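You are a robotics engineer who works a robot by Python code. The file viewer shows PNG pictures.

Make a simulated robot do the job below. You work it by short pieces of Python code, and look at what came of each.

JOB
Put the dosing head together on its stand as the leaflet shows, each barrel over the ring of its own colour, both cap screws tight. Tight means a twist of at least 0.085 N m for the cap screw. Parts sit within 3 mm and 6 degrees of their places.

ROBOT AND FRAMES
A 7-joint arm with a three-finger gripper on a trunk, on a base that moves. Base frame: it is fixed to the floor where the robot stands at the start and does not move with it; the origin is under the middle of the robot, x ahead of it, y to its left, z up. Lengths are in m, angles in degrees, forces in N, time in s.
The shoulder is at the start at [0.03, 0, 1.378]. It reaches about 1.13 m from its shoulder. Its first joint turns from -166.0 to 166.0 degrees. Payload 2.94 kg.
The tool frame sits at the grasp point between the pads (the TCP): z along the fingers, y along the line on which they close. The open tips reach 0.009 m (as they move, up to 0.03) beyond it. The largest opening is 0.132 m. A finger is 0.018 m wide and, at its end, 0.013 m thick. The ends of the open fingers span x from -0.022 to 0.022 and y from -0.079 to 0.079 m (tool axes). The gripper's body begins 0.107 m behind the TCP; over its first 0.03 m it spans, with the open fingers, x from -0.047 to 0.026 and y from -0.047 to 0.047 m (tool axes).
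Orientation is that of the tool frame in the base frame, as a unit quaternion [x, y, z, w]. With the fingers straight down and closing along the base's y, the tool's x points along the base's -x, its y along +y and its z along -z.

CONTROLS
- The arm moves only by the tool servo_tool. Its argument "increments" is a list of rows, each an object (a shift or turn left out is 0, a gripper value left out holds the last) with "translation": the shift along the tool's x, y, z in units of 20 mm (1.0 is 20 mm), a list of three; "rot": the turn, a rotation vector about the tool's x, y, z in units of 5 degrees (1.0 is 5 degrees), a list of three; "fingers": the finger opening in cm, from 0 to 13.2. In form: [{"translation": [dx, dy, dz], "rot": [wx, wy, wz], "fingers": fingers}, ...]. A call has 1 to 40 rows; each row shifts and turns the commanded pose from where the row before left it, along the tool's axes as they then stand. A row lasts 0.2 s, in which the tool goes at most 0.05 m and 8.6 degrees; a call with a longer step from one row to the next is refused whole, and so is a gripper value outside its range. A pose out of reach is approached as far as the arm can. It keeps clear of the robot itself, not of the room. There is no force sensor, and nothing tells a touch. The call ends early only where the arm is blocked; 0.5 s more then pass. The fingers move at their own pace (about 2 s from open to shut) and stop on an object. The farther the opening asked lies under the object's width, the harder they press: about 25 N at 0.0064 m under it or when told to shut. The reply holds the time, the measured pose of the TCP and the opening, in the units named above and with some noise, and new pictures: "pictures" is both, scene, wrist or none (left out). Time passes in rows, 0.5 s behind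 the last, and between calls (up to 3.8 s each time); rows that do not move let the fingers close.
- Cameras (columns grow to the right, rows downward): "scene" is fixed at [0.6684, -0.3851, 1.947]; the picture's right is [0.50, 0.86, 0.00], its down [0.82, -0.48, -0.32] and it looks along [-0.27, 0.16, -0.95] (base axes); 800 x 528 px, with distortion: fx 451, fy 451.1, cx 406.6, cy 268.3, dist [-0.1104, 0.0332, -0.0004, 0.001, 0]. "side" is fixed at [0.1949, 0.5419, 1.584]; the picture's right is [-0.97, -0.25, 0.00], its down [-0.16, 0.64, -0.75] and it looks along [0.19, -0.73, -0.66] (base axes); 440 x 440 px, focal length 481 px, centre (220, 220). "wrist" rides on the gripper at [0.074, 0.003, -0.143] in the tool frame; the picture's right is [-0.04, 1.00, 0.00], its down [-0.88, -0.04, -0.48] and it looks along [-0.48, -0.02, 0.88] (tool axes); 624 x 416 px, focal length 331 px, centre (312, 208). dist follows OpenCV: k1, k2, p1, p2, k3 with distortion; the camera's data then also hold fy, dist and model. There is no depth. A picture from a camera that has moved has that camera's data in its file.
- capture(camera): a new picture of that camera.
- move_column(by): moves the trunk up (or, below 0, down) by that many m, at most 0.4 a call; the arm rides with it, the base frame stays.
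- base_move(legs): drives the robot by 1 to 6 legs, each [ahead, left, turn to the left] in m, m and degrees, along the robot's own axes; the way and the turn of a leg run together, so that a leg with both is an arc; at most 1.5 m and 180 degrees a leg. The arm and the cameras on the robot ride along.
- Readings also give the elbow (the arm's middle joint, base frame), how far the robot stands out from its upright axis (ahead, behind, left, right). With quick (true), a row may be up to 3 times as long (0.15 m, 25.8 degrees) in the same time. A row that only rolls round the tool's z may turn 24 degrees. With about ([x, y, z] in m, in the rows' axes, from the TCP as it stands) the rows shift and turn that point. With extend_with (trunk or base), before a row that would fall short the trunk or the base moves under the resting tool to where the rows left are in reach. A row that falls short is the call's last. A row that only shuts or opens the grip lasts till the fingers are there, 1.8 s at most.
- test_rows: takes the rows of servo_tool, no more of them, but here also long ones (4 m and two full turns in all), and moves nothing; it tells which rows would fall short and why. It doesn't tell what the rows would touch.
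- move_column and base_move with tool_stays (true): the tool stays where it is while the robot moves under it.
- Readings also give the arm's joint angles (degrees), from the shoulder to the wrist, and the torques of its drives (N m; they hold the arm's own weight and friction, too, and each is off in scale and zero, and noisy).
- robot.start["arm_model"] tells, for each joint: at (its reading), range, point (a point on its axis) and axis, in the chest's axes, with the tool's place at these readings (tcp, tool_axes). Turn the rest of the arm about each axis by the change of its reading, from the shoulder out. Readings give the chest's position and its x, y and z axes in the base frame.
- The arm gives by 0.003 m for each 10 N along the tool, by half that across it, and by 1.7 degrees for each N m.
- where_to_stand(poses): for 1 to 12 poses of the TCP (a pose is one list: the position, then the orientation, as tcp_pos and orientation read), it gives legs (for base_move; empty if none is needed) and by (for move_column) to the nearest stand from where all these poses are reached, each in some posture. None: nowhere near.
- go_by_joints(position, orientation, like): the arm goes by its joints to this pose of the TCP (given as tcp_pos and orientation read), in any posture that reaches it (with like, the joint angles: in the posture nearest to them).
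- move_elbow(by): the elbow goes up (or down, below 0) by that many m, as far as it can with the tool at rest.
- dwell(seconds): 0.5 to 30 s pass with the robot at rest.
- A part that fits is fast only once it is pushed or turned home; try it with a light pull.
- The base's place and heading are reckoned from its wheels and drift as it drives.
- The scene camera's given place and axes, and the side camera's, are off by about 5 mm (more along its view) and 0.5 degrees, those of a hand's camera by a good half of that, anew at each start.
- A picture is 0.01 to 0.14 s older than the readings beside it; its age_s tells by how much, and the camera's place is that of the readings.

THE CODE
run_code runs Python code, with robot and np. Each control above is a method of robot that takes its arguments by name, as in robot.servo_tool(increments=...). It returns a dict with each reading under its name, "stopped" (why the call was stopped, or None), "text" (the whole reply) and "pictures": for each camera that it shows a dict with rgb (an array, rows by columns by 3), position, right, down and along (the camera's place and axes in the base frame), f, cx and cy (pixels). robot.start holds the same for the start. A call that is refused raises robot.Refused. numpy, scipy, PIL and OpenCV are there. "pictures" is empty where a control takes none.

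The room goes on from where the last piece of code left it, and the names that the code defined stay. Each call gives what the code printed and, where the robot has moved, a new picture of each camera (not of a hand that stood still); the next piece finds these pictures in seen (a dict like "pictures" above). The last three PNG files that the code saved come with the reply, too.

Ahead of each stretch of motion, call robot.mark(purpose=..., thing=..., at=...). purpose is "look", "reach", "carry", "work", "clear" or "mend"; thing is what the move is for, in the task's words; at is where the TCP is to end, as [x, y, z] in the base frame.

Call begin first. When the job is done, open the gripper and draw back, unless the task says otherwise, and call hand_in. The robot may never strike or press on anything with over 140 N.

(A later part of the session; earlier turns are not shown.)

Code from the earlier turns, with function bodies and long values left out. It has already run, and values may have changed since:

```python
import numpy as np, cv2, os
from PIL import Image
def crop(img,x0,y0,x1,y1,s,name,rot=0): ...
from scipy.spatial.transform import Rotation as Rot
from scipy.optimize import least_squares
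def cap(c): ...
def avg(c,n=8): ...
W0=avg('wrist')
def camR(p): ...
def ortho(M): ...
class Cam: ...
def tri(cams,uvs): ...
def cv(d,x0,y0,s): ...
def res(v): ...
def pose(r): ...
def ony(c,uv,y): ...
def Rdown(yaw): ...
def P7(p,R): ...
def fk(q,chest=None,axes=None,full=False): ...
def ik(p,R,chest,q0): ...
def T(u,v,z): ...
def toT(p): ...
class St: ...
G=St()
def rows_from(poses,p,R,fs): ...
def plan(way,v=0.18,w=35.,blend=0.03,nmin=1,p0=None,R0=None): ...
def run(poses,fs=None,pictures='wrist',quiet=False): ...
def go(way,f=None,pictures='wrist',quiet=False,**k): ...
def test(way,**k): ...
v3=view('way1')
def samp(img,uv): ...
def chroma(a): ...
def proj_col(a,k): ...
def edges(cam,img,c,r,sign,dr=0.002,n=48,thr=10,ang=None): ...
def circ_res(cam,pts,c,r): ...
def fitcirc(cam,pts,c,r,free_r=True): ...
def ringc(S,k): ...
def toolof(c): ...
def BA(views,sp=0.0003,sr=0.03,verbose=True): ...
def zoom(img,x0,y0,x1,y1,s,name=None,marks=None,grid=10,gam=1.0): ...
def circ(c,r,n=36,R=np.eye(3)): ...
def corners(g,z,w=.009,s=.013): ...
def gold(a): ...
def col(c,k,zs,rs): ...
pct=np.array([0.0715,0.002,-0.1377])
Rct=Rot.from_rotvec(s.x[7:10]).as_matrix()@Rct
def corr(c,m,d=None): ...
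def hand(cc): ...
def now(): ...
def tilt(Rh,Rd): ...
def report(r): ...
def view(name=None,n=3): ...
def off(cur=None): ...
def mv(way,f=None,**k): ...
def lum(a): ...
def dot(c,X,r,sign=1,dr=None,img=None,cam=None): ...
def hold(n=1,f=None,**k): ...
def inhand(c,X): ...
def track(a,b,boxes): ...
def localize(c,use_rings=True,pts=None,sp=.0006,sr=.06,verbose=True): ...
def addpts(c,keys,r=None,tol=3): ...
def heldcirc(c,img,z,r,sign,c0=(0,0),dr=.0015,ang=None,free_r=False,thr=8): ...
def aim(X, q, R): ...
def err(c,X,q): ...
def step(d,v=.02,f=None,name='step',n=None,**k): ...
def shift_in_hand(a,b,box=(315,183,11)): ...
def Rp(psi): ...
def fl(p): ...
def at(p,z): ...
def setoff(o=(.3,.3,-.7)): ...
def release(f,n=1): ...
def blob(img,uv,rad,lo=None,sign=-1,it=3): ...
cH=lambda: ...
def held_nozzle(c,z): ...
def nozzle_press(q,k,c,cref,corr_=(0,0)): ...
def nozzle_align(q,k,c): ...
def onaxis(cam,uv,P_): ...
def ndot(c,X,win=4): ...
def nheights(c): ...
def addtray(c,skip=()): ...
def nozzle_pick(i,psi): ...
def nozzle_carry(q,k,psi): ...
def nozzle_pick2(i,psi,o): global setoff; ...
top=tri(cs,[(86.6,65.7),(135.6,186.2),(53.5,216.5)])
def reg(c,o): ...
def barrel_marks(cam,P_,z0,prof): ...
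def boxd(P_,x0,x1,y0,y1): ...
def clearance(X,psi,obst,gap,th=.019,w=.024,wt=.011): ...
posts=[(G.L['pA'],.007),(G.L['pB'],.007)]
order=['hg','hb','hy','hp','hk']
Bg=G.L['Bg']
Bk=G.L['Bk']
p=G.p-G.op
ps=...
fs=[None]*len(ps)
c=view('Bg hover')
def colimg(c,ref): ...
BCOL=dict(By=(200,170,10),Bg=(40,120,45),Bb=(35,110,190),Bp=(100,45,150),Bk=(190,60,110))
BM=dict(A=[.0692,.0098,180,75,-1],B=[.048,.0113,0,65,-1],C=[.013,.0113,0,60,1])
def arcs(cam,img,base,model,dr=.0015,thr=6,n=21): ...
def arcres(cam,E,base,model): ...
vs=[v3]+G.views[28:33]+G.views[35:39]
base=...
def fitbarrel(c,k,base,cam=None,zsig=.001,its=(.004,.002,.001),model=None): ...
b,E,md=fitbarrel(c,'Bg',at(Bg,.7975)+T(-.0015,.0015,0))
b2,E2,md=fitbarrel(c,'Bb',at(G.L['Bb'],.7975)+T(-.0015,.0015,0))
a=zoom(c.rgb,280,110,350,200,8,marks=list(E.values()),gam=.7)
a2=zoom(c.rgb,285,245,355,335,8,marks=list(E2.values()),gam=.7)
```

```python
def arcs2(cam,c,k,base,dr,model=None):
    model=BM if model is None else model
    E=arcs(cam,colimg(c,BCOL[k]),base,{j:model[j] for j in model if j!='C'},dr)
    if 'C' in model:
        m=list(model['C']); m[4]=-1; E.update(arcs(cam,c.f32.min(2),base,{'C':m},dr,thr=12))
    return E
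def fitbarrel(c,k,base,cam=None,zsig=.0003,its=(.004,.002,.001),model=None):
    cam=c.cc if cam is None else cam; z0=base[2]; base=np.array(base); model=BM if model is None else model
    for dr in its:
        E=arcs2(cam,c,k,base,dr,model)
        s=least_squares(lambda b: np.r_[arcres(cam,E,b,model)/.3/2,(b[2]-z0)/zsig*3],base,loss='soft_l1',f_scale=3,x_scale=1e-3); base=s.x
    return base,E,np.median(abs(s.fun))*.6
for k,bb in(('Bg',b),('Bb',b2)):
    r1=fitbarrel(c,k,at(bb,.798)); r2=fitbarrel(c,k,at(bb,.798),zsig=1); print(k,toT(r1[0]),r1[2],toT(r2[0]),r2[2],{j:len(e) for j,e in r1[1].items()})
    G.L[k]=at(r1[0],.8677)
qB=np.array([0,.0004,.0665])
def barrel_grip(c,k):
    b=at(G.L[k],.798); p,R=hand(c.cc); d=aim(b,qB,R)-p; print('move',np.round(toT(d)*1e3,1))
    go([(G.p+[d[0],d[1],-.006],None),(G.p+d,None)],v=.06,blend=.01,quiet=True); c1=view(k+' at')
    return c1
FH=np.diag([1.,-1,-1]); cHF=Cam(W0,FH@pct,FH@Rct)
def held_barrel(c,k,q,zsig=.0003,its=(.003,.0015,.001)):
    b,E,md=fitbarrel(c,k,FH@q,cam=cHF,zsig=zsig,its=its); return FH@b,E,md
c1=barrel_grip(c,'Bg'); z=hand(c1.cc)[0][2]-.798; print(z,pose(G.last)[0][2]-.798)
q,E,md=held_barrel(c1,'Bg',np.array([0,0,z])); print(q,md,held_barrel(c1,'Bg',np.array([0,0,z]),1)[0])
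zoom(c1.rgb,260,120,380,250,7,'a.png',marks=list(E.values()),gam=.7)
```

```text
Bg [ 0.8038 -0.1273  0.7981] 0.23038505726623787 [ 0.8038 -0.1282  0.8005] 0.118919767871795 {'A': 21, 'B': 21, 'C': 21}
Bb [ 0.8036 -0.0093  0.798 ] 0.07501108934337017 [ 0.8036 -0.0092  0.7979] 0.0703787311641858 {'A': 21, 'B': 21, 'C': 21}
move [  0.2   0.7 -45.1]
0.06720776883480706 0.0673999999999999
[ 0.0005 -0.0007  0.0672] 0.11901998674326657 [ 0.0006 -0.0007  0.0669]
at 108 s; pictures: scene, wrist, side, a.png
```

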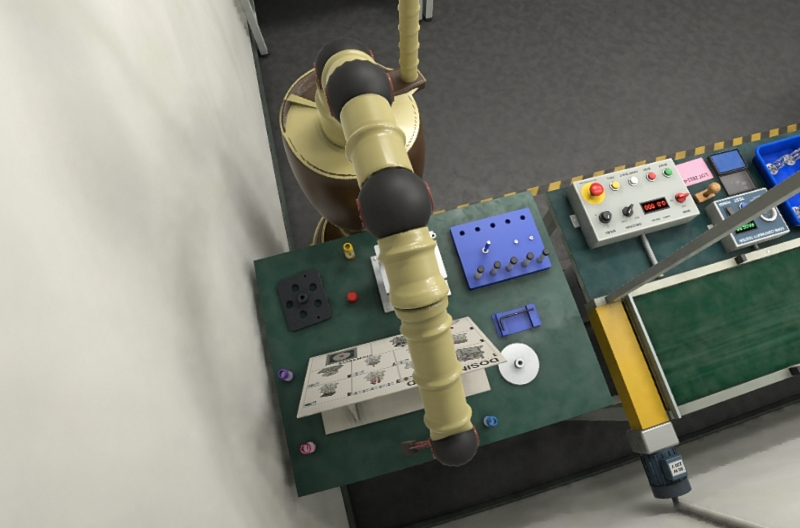

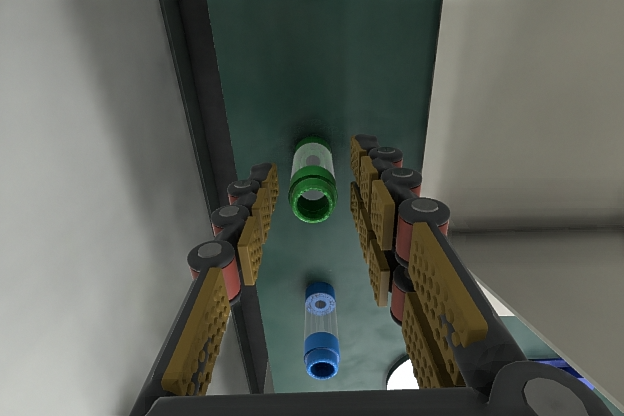

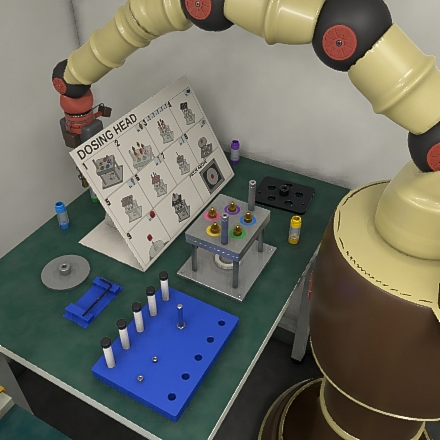

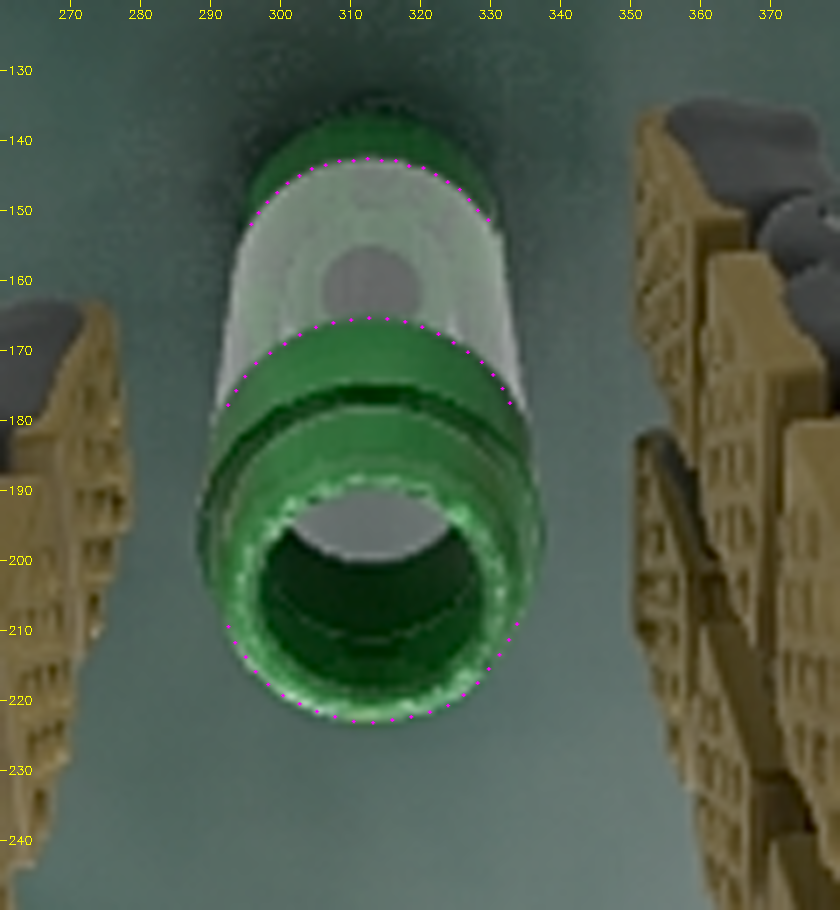

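```python
def held_barrel5(c,k,q):
    q,E,md=held_barrel(c,k,q,its=(.002,.0012,.001))
    def f(x):
        Rb=Rot.from_rotvec([x[2],x[3],0]).as_matrix(); b=np.array([x[0],x[1],0])+FH@q
        cam=Cam(W0,Rb.T@(cHF.pos-b),Rb.T@cHF.R); return np.r_[arcres(cam,E,np.zeros(3),BM)/.3,x[2:]/np.radians(2)]
    s=least_squares(f,np.zeros(4),loss='soft_l1',x_scale=1e-3)
    ax=FH@Rot.from_rotvec([s.x[2],s.x[3],0]).as_matrix()[:,2]
    q5=q+FH@np.array([s.x[0],s.x[1],0]); print('held',q,round(md,2),'with tilt',q5,'axis deg',np.round(np.degrees(ax[:2]),2),{j:len(e) for j,e in E.items()})
    return q,q5,E
r=hold(1,0.0); c2=view('Bg grip')
q,q5,E=held_barrel5(c2,'Bg',np.array([0,.0004,z]))
zoom(c2.rgb,260,120,380,250,7,'a.png',marks=list(E.values()),gam=.7)
```

```text
t=108.5 stop=None hand=[ 0.8046 -0.1255  0.8655] hand-cmd=[-1.   2.  -0.9] rot=[-0.11  0.04 -0.2 ] tiltz=[0.16 0.04] read-hand=[-0.2 -0.8 -0. ] gap=0.0229 q=[13.9, 54.2, 20.2, 52.8, 0.2, 52.3, -89.2] tau=[-0.18, -35.94, -23.76, -11.98, -0.04, 0.09, -0.03]
held [0.0005 0.0005 0.0672] 0.28 with tilt [ 0.0006 -0.0007  0.0672] axis deg [-0.1   1.33] {'A': 21, 'B': 21, 'C': 21}
at 109 s; pictures: scene, wrist, side, a.png
```

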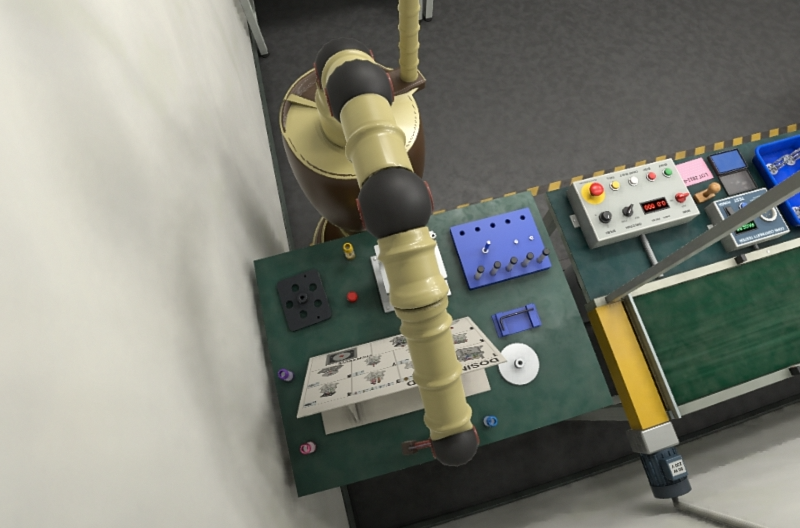

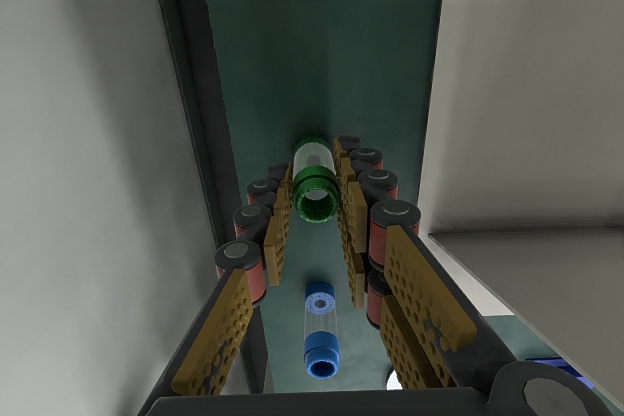

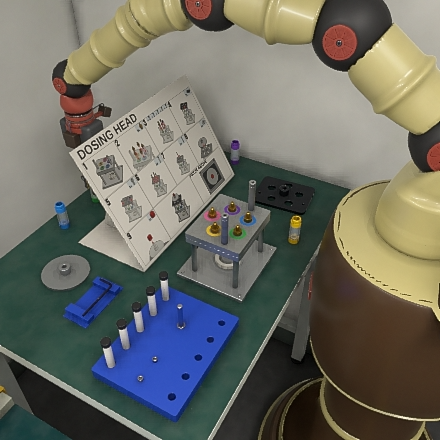

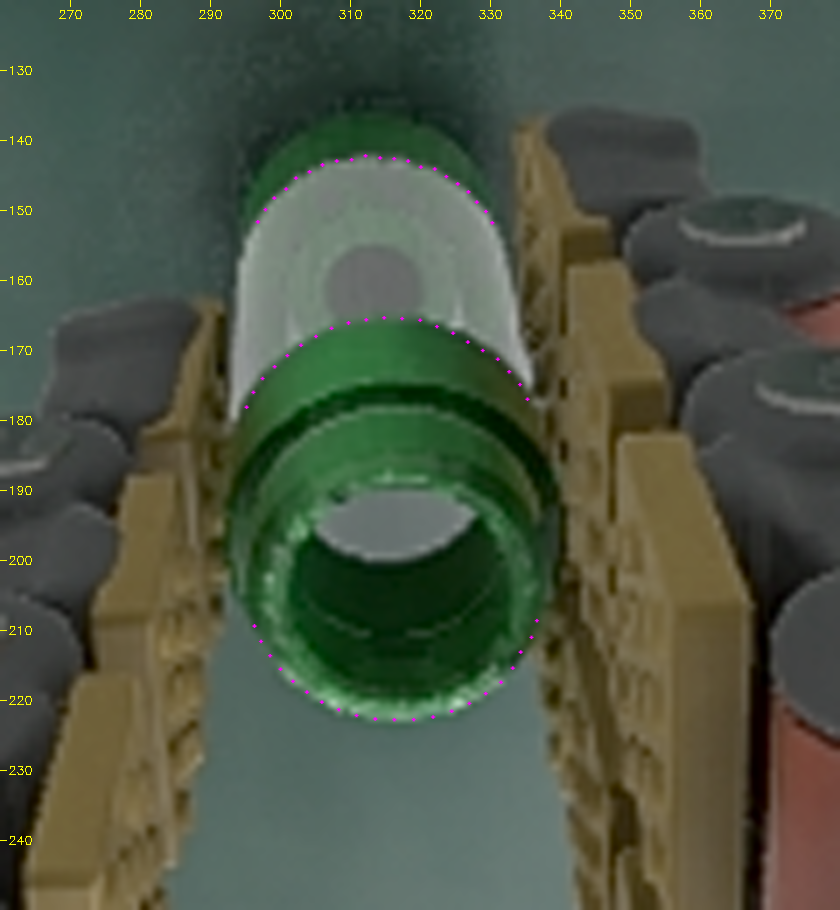

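```python
NAME=dict(hk='pink',hp='purple',hb='blue',hg='green',hy='yellow')
def seat(k): return ringc(G.S,k)+[0,0,.008]
def barrel_carry(bk,k,q,psi,via,o=(.1,1.2,-.6)):
    H=seat(k); Rg=Rp(psi); tgt=aim(H,q,Rg)
    robot.mark(purpose='carry',thing='%s barrel'%NAME[k],at=fl(tgt))
    p=G.p.copy(); setoff(o)
    way=[(a+G.op,None if b is None else G.oR@b) for a,b in via+[(at(tgt,1.095),Rg),(tgt+[0,0,.04],None)]]
    way[0]=(at(p,way[0][0][2]),way[0][1])
    ps=plan(way,v=.21,w=40,blend=.04)
    ps+=plan([(tgt+[0,0,.020]+G.op,None)],v=.05,p0=ps[-1][0],R0=ps[-1][1])
    run(ps,quiet=True); c=view('hover '+bk); localize(c)
    q,q5,E=held_barrel5(c,bk,q); err(c,H,q5)
    zoom(c.rgb,260,100,380,250,6,'a.png',marks=list(E.values()),gam=.7)
    return q5,c
q,c=barrel_carry('Bg','hg',np.array([0,.0004,z]),90,[(at(Bg,1.155),None),(T(.62,-.11,1.155),None)]); cref=c
```

```text
loc hover Bg {'hk': 73, 'hy': 57, 'hg': 39, 'hb': 75, 'hp': 71} [] d [ 0.76 -1.84  1.09] [-0.02  0.02 -0.03] med 0.105 hand [ 0.3658 -0.073   1.0165] tilt [ 0.04 -0.02] hand-cmd [ 0.54 -1.98 -0.25]
held [0.0004 0.0005 0.0673] 0.33 with tilt [ 0.0001 -0.0005  0.0673] axis deg [0.35 1.13] {'A': 21, 'B': 19, 'C': 21}
part-target mm [ 1.58 -0.9  19.09]
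at 115 s; pictures: scene, wrist, side, a.png
```

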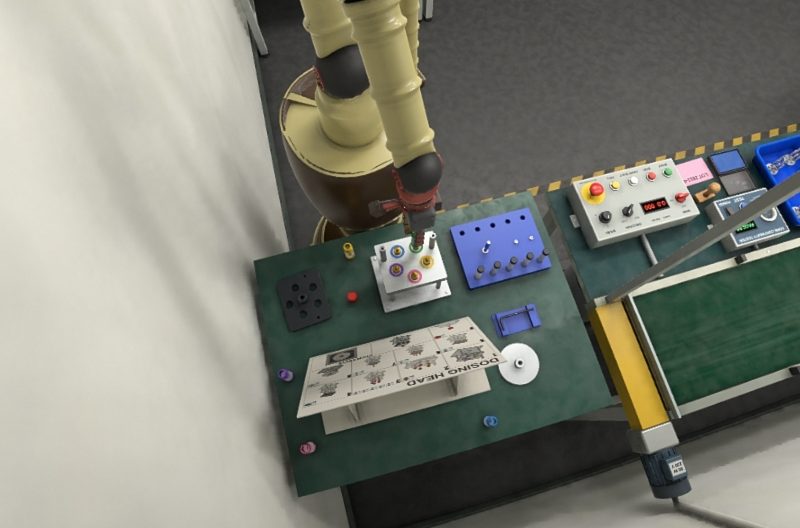

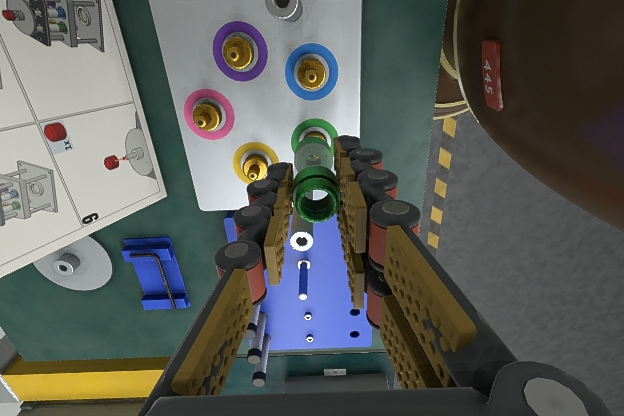

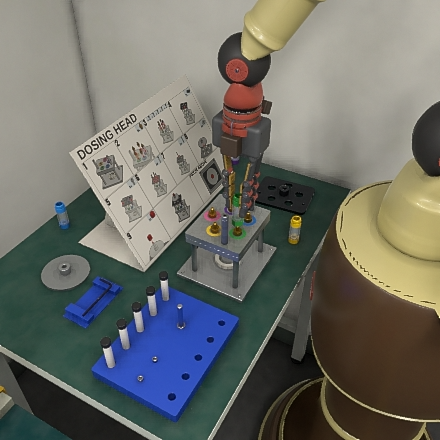

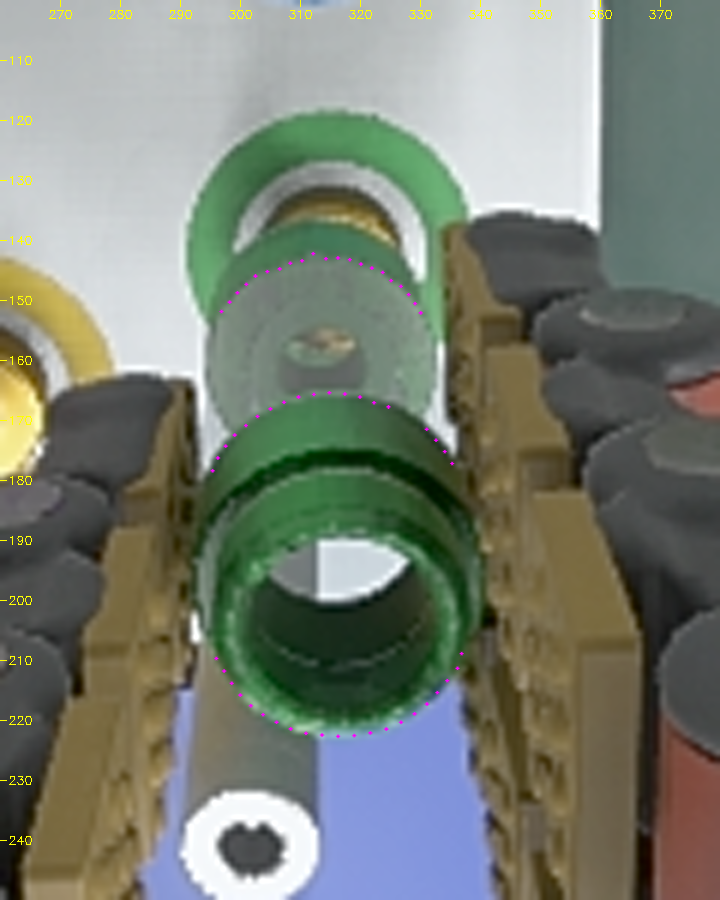

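```python
def upright(psi,ax):
    a=np.array([np.radians(ax[0]),np.radians(ax[1]),-1.]); a/=np.linalg.norm(a)
    w=np.cross(a,[0,0,-1.]); return Rp(psi)@Rot.from_rotvec(w).as_matrix()
def place_step(c,X,q,Rd=None,gain=.85,v=.03,name='step',f=None):
    p,R=hand(c.cc); Rd=R if Rd is None else Rd
    e=np.array(X)-(p+R@q); e[:2]*=gain
    dR=Rd@R.T; pt=(p+R@q+e)-Rd@q
    r=go([(G.p+pt-p,dR@G.R)],f,v=v,quiet=True); c=view(name,2); localize(c); print('  ',r['time'],r['stopped'],r['finger_gap'],r['joint angles'],r['joint torques']); return c
H=seat('hg')
c=place_step(c,H+[0,0,.015],q,upright(90,(.1,1.15))); err(c,H,q)
```

```text
loc step {'hk': 73, 'hy': 58, 'hg': 43, 'hb': 75, 'hp': 76} [] d [ 1.32 -1.58 -0.62] [-0.03  0.03 -0.03] med 0.092 hand [ 0.3655 -0.0715  1.0124] tilt [-1.03 -0.28] hand-cmd [ 0.2  -1.28 -0.33]
   115.4 None 0.0229 [2.9, -13.4, 39.0, 121.8, 0.1, 33.5, -78.1] [-0.42, -11.56, -15.78, -8.89, 0.06, 0.0, -0.02]
part-target mm [ 0.04  0.36 14.92]
at 115 s; pictures: scene, wrist, side
```

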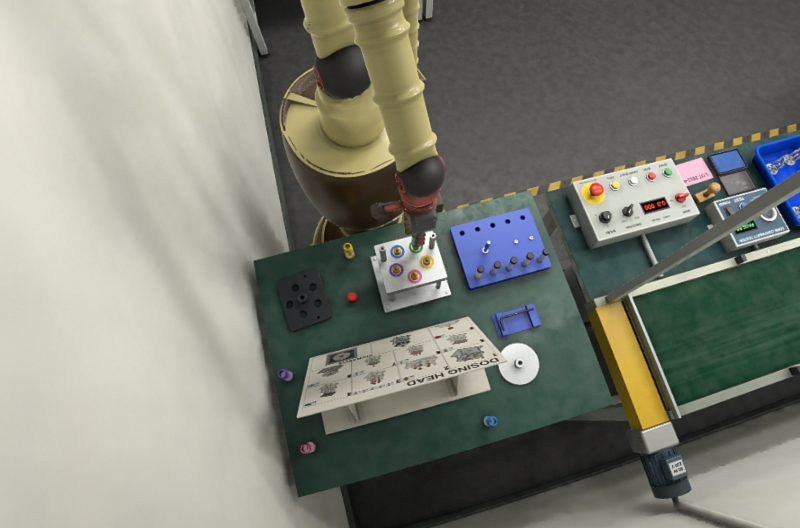

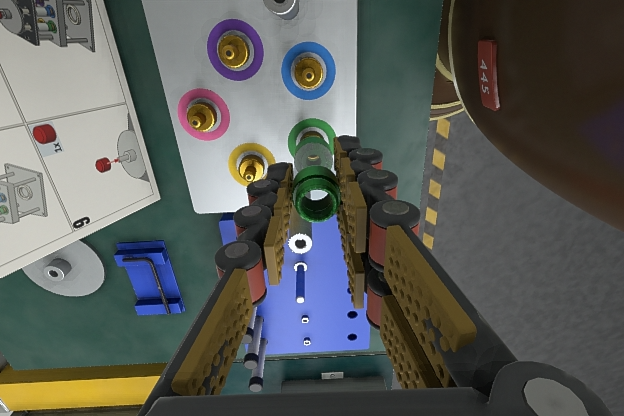

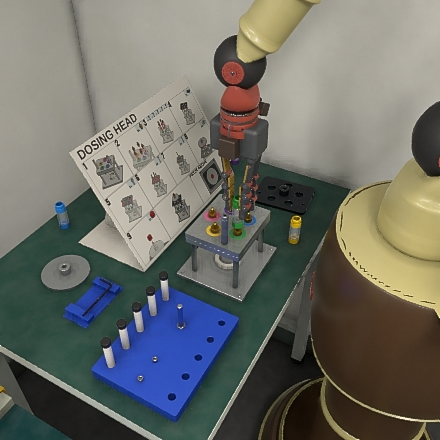

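```python
BOX=(316,200,18)
c=step([0,0,-9],v=.02); err(c,H,q); print('slip',shift_in_hand(cref,c,BOX)); held_barrel5(c,'Bg',q);
```

```text
loc step {'hk': 73, 'hy': 56, 'hg': 33, 'hb': 76, 'hp': 74} [] d [ 1.14 -1.41 -0.18] [-0.02  0.03 -0.02] med 0.096 hand [ 0.3656 -0.0712  1.0041] tilt [-1.04 -0.41] hand-cmd [ 0.34 -1.04  0.43]
   116.4 None 0.0229 [2.8, -12.8, 39.7, 121.7, 0.0, 32.3, -77.9] [-0.65, -12.13, -15.5, -8.51, 0.26, 0.18, -0.04]
part-target mm [0.16 0.44 6.69]
slip [-0.6242  0.1086]
held [0.0004 0.0005 0.0673] 0.3 with tilt [ 0.0003 -0.0005  0.0673] axis deg [0.18 1.18] {'A': 21, 'B': 18, 'C': 21}
at 116 s; pictures: scene, wrist, side
```

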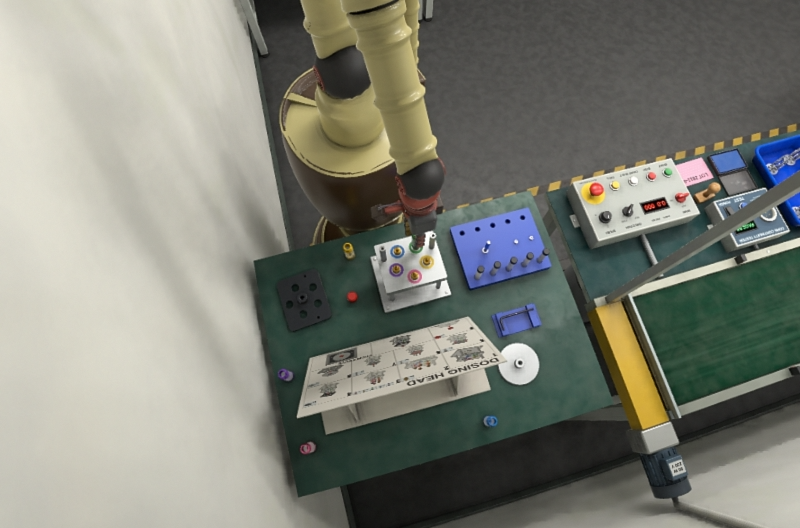

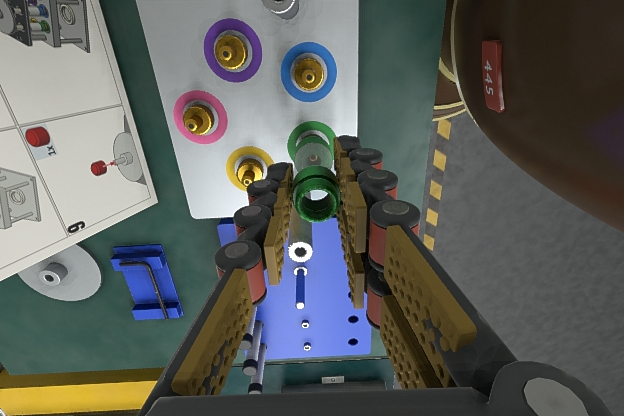

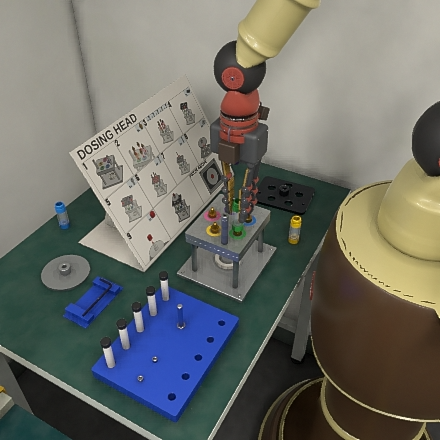

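```python
robot.mark(purpose='work',thing='press the green barrel home and try it',at=fl(aim(H,q,G.R)))
c=step([0,0,-12],v=.015); err(c,H,q); print('slip',shift_in_hand(cref,c,BOX)); held_barrel5(c,'Bg',q);
```

```text
loc step {'hk': 73, 'hy': 56, 'hg': 28, 'hb': 69, 'hp': 73} [] d [ 1.6  -0.92 -0.47] [-0.01  0.01 -0.08] med 0.087 hand [ 0.366  -0.0715  0.9981] tilt [-1.17 -0.43] hand-cmd [ 0.72 -1.25  6.42]
   117.8 None 0.0229 [2.9, -11.9, 40.2, 121.2, 0.0, 31.6, -78.0] [-0.04, -7.74, -11.32, -6.78, 0.2, -0.72, -0.09]
part-target mm [0.39 0.21 0.68]
slip [-0.4271  0.0608]
held [0.0004 0.0005 0.0673] 0.34 with tilt [ 0.0003 -0.0005  0.0673] axis deg [0.12 1.12] {'A': 21, 'B': 18, 'C': 21}
at 118 s; pictures: scene, wrist, side
```

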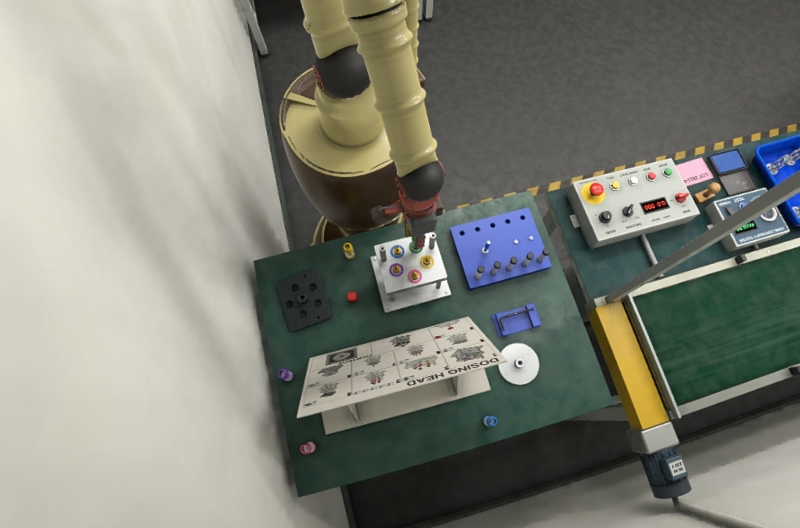

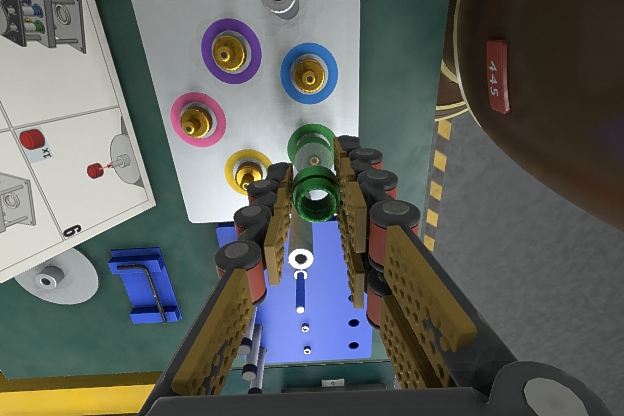

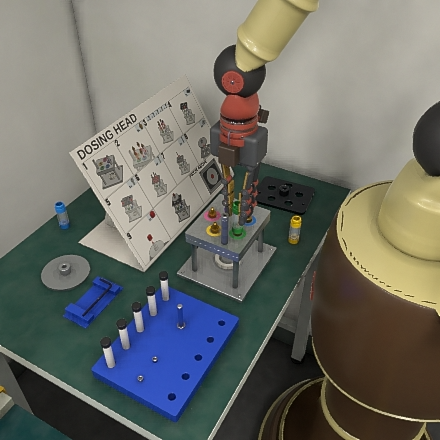

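```python
c=step([0,0,-2.5],v=.015); e=err(c,H,q)
lag=(hand(c.cc)[0]-G.p)[2]*1e3+.3
c=step([0,0,lag+1.7],v=.025); err(c,H,q); held_barrel5(c,'Bg',q);
```

```text
loc step {'hk': 73, 'hy': 55, 'hg': 27, 'hb': 72, 'hp': 72} [] d [ 0.7  -2.39  0.28] [0.   0.04 0.02] med 0.084 hand [ 0.3661 -0.0715  0.998 ] tilt [-0.98 -0.35] hand-cmd [ 0.83 -1.27  8.77]
   118.5 None 0.0229 [2.8, -11.8, 40.3, 121.1, 0.0, 31.4, -77.9] [-0.67, -5.38, -8.7, -5.06, 0.54, -0.91, -0.19]
part-target mm [0.73 0.28 0.52]
loc step {'hk': 72, 'hy': 56, 'hg': 25, 'hb': 71, 'hp': 72} [] d [ 0.84 -1.73  0.32] [-0.01  0.03 -0.02] med 0.088 hand [ 0.365  -0.0715  0.9995] tilt [-0.73 -0.46] hand-cmd [-0.28 -1.27 -0.5 ]
   119.6 None 0.0229 [2.7, -12.7, 40.1, 121.9, -0.2, 31.3, -77.7] [-0.41, -11.86, -15.02, -6.79, 0.38, 0.91, -0.05]
part-target mm [-0.1   0.16  2.02]
held [0.0004 0.0004 0.0673] 0.23 with tilt [ 0.0004 -0.0001  0.0673] axis deg [-0.02  0.63] {'A': 21, 'B': 19, 'C': 21}
at 120 s; pictures: scene, wrist, side
```

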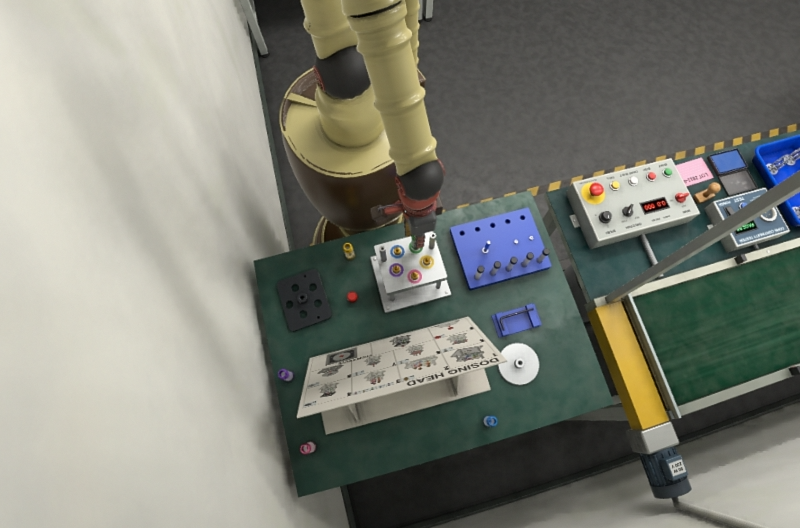

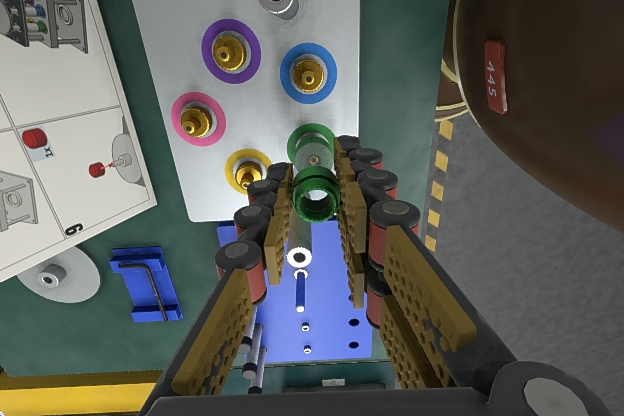

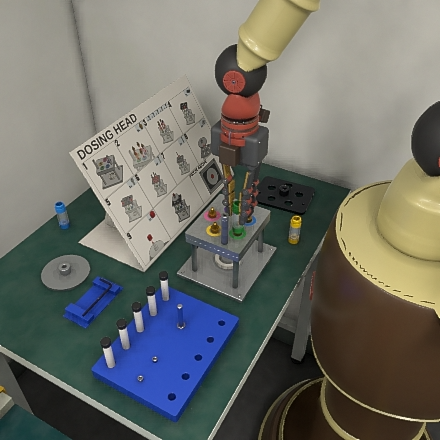

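```python
vs=G.views[-5:]
Image.fromarray(np.hstack([zoom(v.rgb,285,115,345,230,5,gam=.6) for v in vs])).save('a.png')
vv=G.views[44]
def nmarks(cam,k,prof): return [cam.proj(circ(ringc(G.S,k)+[0,0,h],r,30)) for h,r in prof]
a=zoom(vv.rgb,135,115,215,190,9,gam=.7);b=zoom(vv.rgb,135,115,215,190,9,gam=.7,marks=nmarks(vv.cc,'hk',[(0,.009),(.008,.009),(.008,.004),(.021,.003)]))
Image.fromarray(np.hstack([a,b])).save('b.png')
vv=G.views[32]
a=zoom(vv.rgb,395,200,465,270,10,gam=.7);b=zoom(vv.rgb,395,200,465,270,10,gam=.7,marks=nmarks(vv.cc,'hk',[(0,.009),(.008,.009),(.008,.004),(.021,.003)]))
Image.fromarray(np.hstack([a,b])).save('c.png')
```

```text
at 120 s; pictures: a.png, b.png, c.png
```

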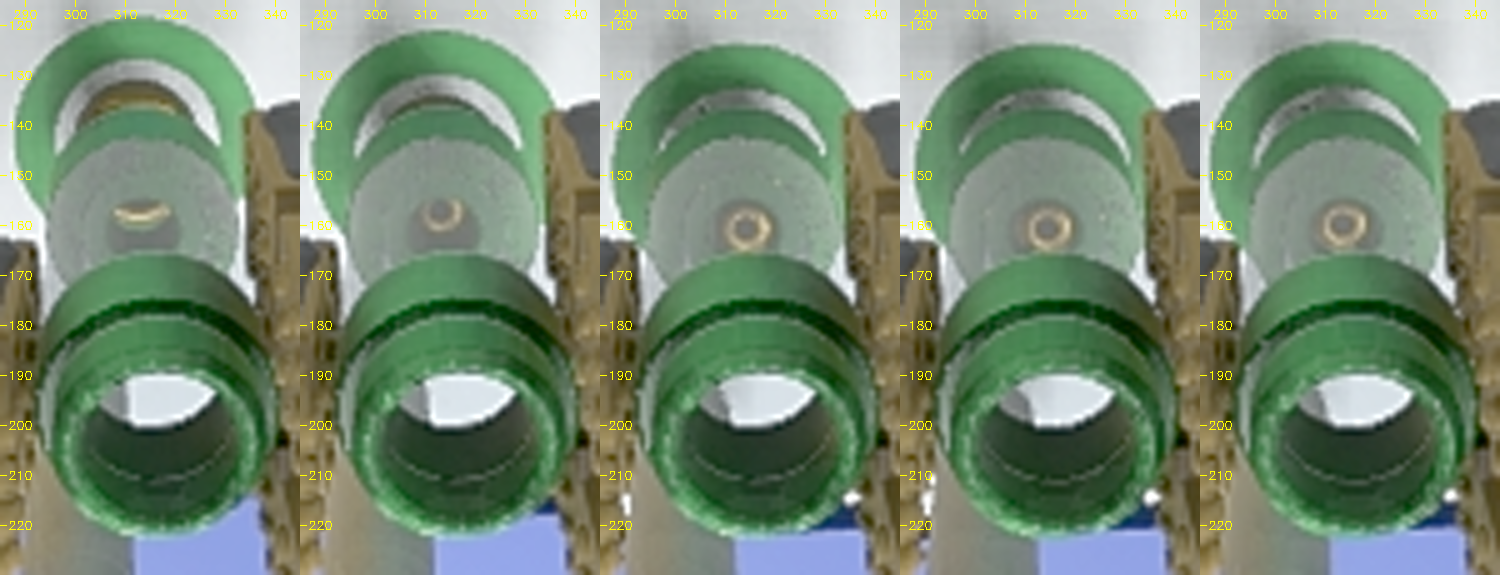

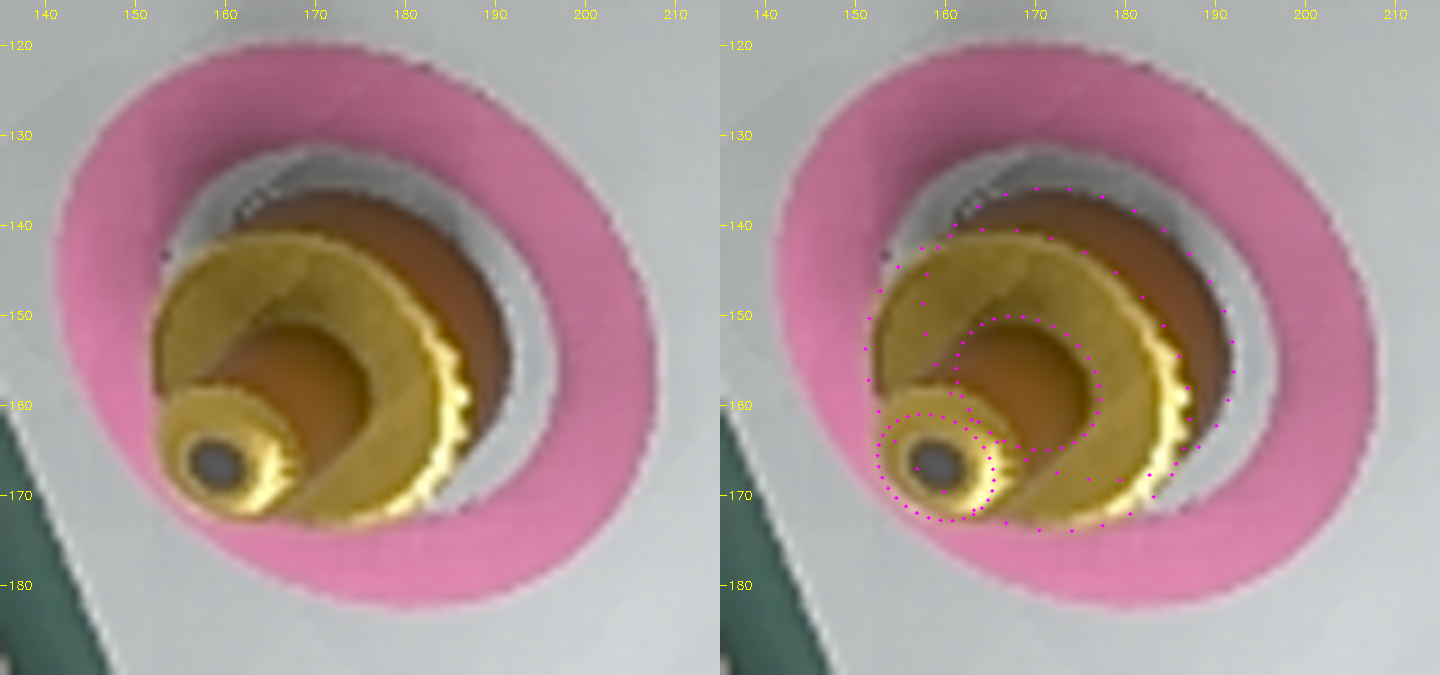

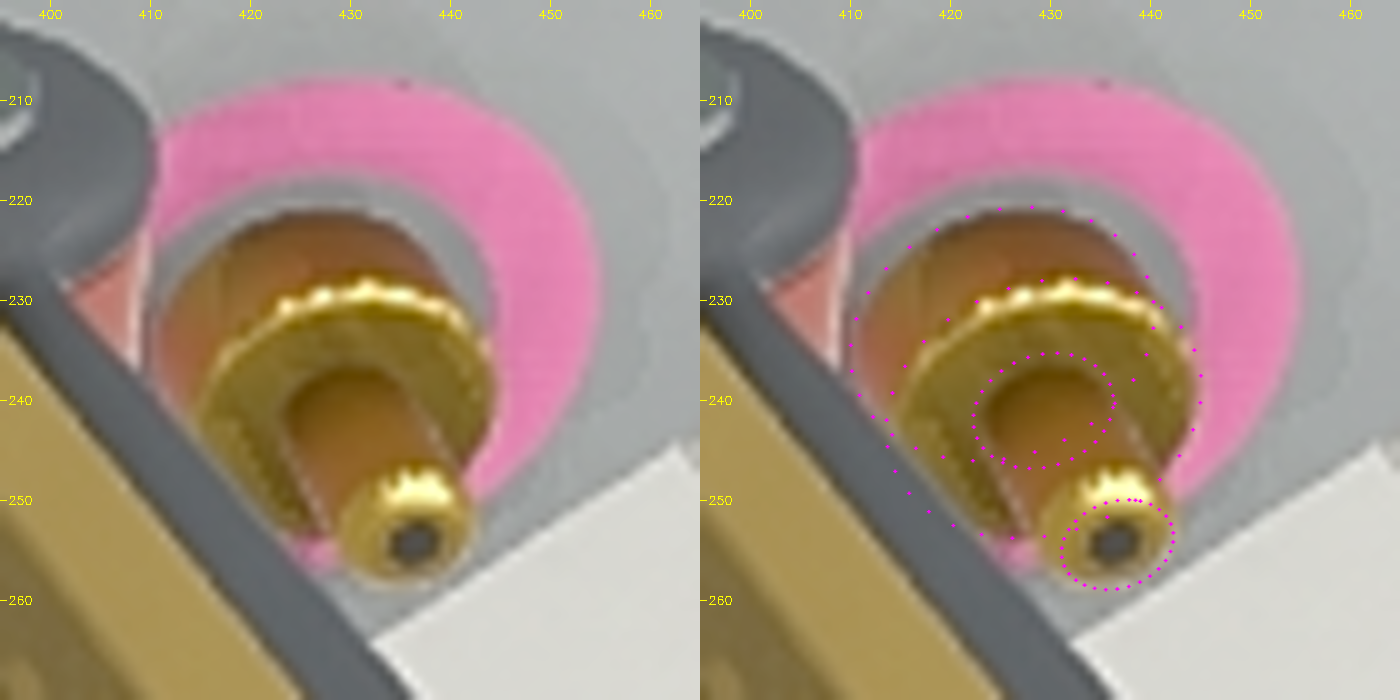

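```python
robot.mark(purpose='work',thing='lift the green barrel clear and press it home again',at=fl(aim(H,q,G.R)))
q=np.array([.0004,-.0001,.0673])
c=place_step(c,H+[0,0,.0145],q,upright(90,(0,.63)),v=.04); err(c,H,q); q=held_barrel5(c,'Bg',q)[1]; e=err(c,H,q)
c=step([-e[0]*.6,-e[1]*.5,-(e[2]-3.5)],v=.025); e=err(c,H,q)
c=step([0,0,-2.0],v=.015); e=err(c,H,q)
c=step([0,0,-1.5],v=.015); e=err(c,H,q); held_barrel5(c,'Bg',q);
```

```text
loc step {'hk': 73, 'hy': 60, 'hg': 44, 'hb': 75, 'hp': 71} [] d [ 2.28 -2.71 -0.38] [-0.03  0.04 -0.  ] med 0.089 hand [ 0.3655 -0.0718  1.0132] tilt [-1.15  0.26] hand-cmd [-0.06 -1.22  0.73]
   120.7 None 0.0229 [3.4, -13.5, 38.8, 121.9, 1.1, 33.6, -79.5] [0.63, -11.25, -15.59, -9.0, 0.07, 0.2, -0.08]
part-target mm [-0.46  0.33 15.74]
held [0.0004 0.0005 0.0673] 0.21 with tilt [ 0.0003 -0.      0.0673] axis deg [0.13 0.57] {'A': 21, 'B': 18, 'C': 21}
part-target mm [-0.52  0.48 15.72]
loc step {'hk': 73, 'hy': 57, 'hg': 28, 'hb': 71, 'hp': 71} [] d [ 1.54 -1.85  0.3 ] [ 0.    0.02 -0.07] med 0.087 hand [ 0.3662 -0.0718  1.0004] tilt [-1.29  0.05] hand-cmd [ 0.26 -0.92  0.15]
   121.8 None 0.0229 [3.4, -12.2, 39.9, 121.4, 1.0, 31.9, -79.4] [0.65, -11.92, -16.0, -9.97, 0.17, -0.27, -0.08]
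part-target mm [-0.06  0.29  2.92]
loc step {'hk': 72, 'hy': 56, 'hg': 27, 'hb': 66, 'hp': 71} [] d [ 2.15 -1.49 -0.81] [-0.04  0.04  0.09] med 0.087 hand [ 0.366  -0.0719  0.9983] tilt [-1.17  0.24] hand-cmd [ 0.04 -1.02 -0.01]
   122.2 None 0.0229 [3.3, -12.1, 40.2, 121.5, 0.9, 31.4, -79.2] [-0.36, -12.19, -15.87, -8.26, 0.14, 0.23, -0.11]
part-target mm [-0.13  0.42  0.76]
loc step {'hk': 71, 'hy': 56, 'hg': 24, 'hb': 65, 'hp': 69} [] d [ 2.25 -1.5  -0.85] [-0.05  0.06  0.08] med 0.078 hand [ 0.3659 -0.0719  0.9982] tilt [-1.09  0.23] hand-cmd [ 0.02 -1.04  1.44]
   122.5 None 0.0229 [3.3, -12.2, 40.2, 121.5, 0.9, 31.3, -79.2] [-0.87, -10.37, -13.97, -7.88, 0.14, -0.05, -0.07]
part-target mm [-0.06  0.38  0.71]
held [0.0004 0.0004 0.0673] 0.23 with tilt [ 0.0004 -0.0001  0.0673] axis deg [-0.04  0.66] {'A': 21, 'B': 18, 'C': 21}
at 123 s; pictures: scene, wrist, side
```

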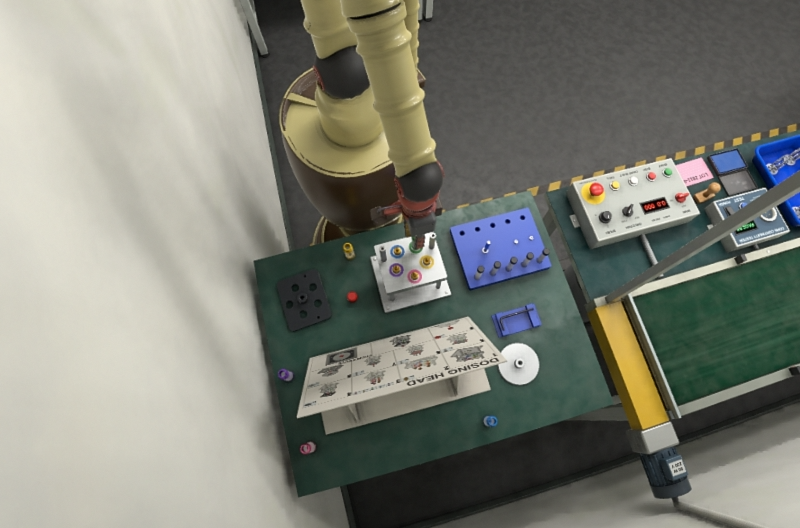

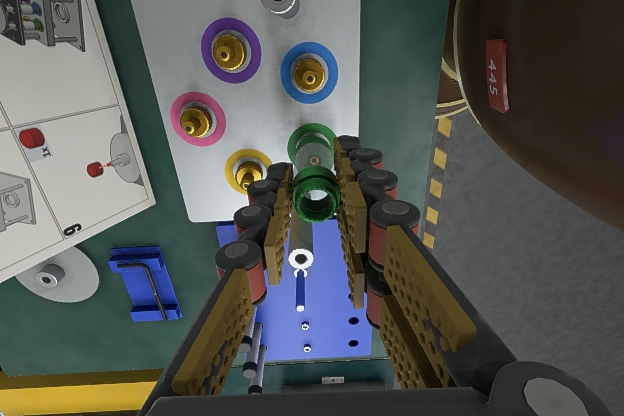

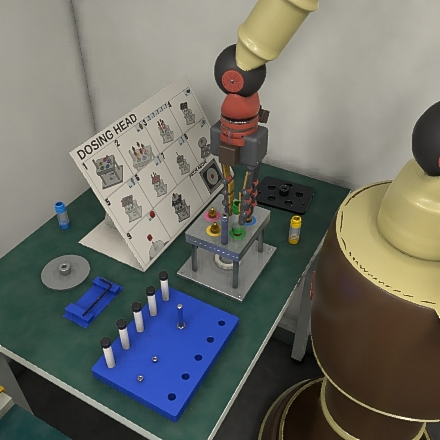

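```python
ZB=.7975
def barrel_pick(bk,psi,via,o,fo=4.0,up=1.075):
    B=G.L[bk]
    robot.mark(purpose='reach',thing='%s barrel'%dict(Bb='blue',By='yellow',Bp='purple',Bk='pink')[bk],at=fl(at(B,.864)))
    setoff(o); p=G.p.copy()
    ps=plan([(at(p,up),None)]+[(a+G.op,None if b is None else G.oR@b) for a,b in via+[(at(B,.910),Rp(psi))]],v=.22,w=42,blend=.04)
    fs=[None]*len(ps); fs[min(5,len(ps)-1)]=fo
    run(ps,fs); c=view(bk+' hover')
    b,E,md=fitbarrel(c,bk,at(B,ZB),its=(.004,.003,.002,.001)); print('barrel',toT(b),'was',toT(B),md,{j:len(e) for j,e in E.items()})
    zoom(c.rgb,250,100,380,210,7,'a.png',marks=list(E.values()),gam=.7)
    return c,b,md
def barrel_close(bk,c,b):
    G.L[bk]=at(b,.8677); p,R=hand(c.cc); d=aim(at(b,ZB),np.array([0,.0005,.067]),R)-p; print('move',np.round(toT(d)*1e3,1))
    go([(G.p+[d[0],d[1],-.006],None),(G.p+d,None)],v=.07,blend=.01,quiet=True,pictures='none')
    r=hold(1,0.0); c2=view(bk+' grip'); z=(hand(c2.cc)[0][2]+pose(r)[0][2])/2-ZB
    q,q5,E=held_barrel5(c2,bk,np.array([0,.0004,z])); G.cgrip=c2
    zoom(c2.rgb,260,120,380,250,6,'b.png',marks=list(E.values()),gam=.7)
    return q5
robot.mark(purpose='clear',thing='green barrel',at=fl(at(G.p,1.075)))
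release(3.2)
Bb=G.L['Bb']
c,b,md=barrel_pick('Bb',90,[(T(.62,-.035,1.13),Rp(90)),(at(Bb,1.13),None)],(.8,-.5,1))
```

```text
t=128.1 stop=None hand=[ 0.8023 -0.01    0.9097] hand-cmd=[-2.1 -0.2 -1.3] rot=[-0.17  0.3  -0.07] tiltz=[-0.1  -0.02] read-hand=[ 0.9 -1.4 -0.1] gap=0.0396 q=[5.4, 52.6, 19.0, 51.5, 0.3, 56.7, -80.7] tau=[0.18, -36.13, -24.08, -13.07, 0.09, -0.06, 0.04]
barrel [ 0.8049 -0.0078  0.7976] was [ 0.8036 -0.0093  0.8677] 0.39830855345619703 {'A': 21, 'B': 21, 'C': 21}
at 128 s; pictures: scene, wrist, side, a.png
```

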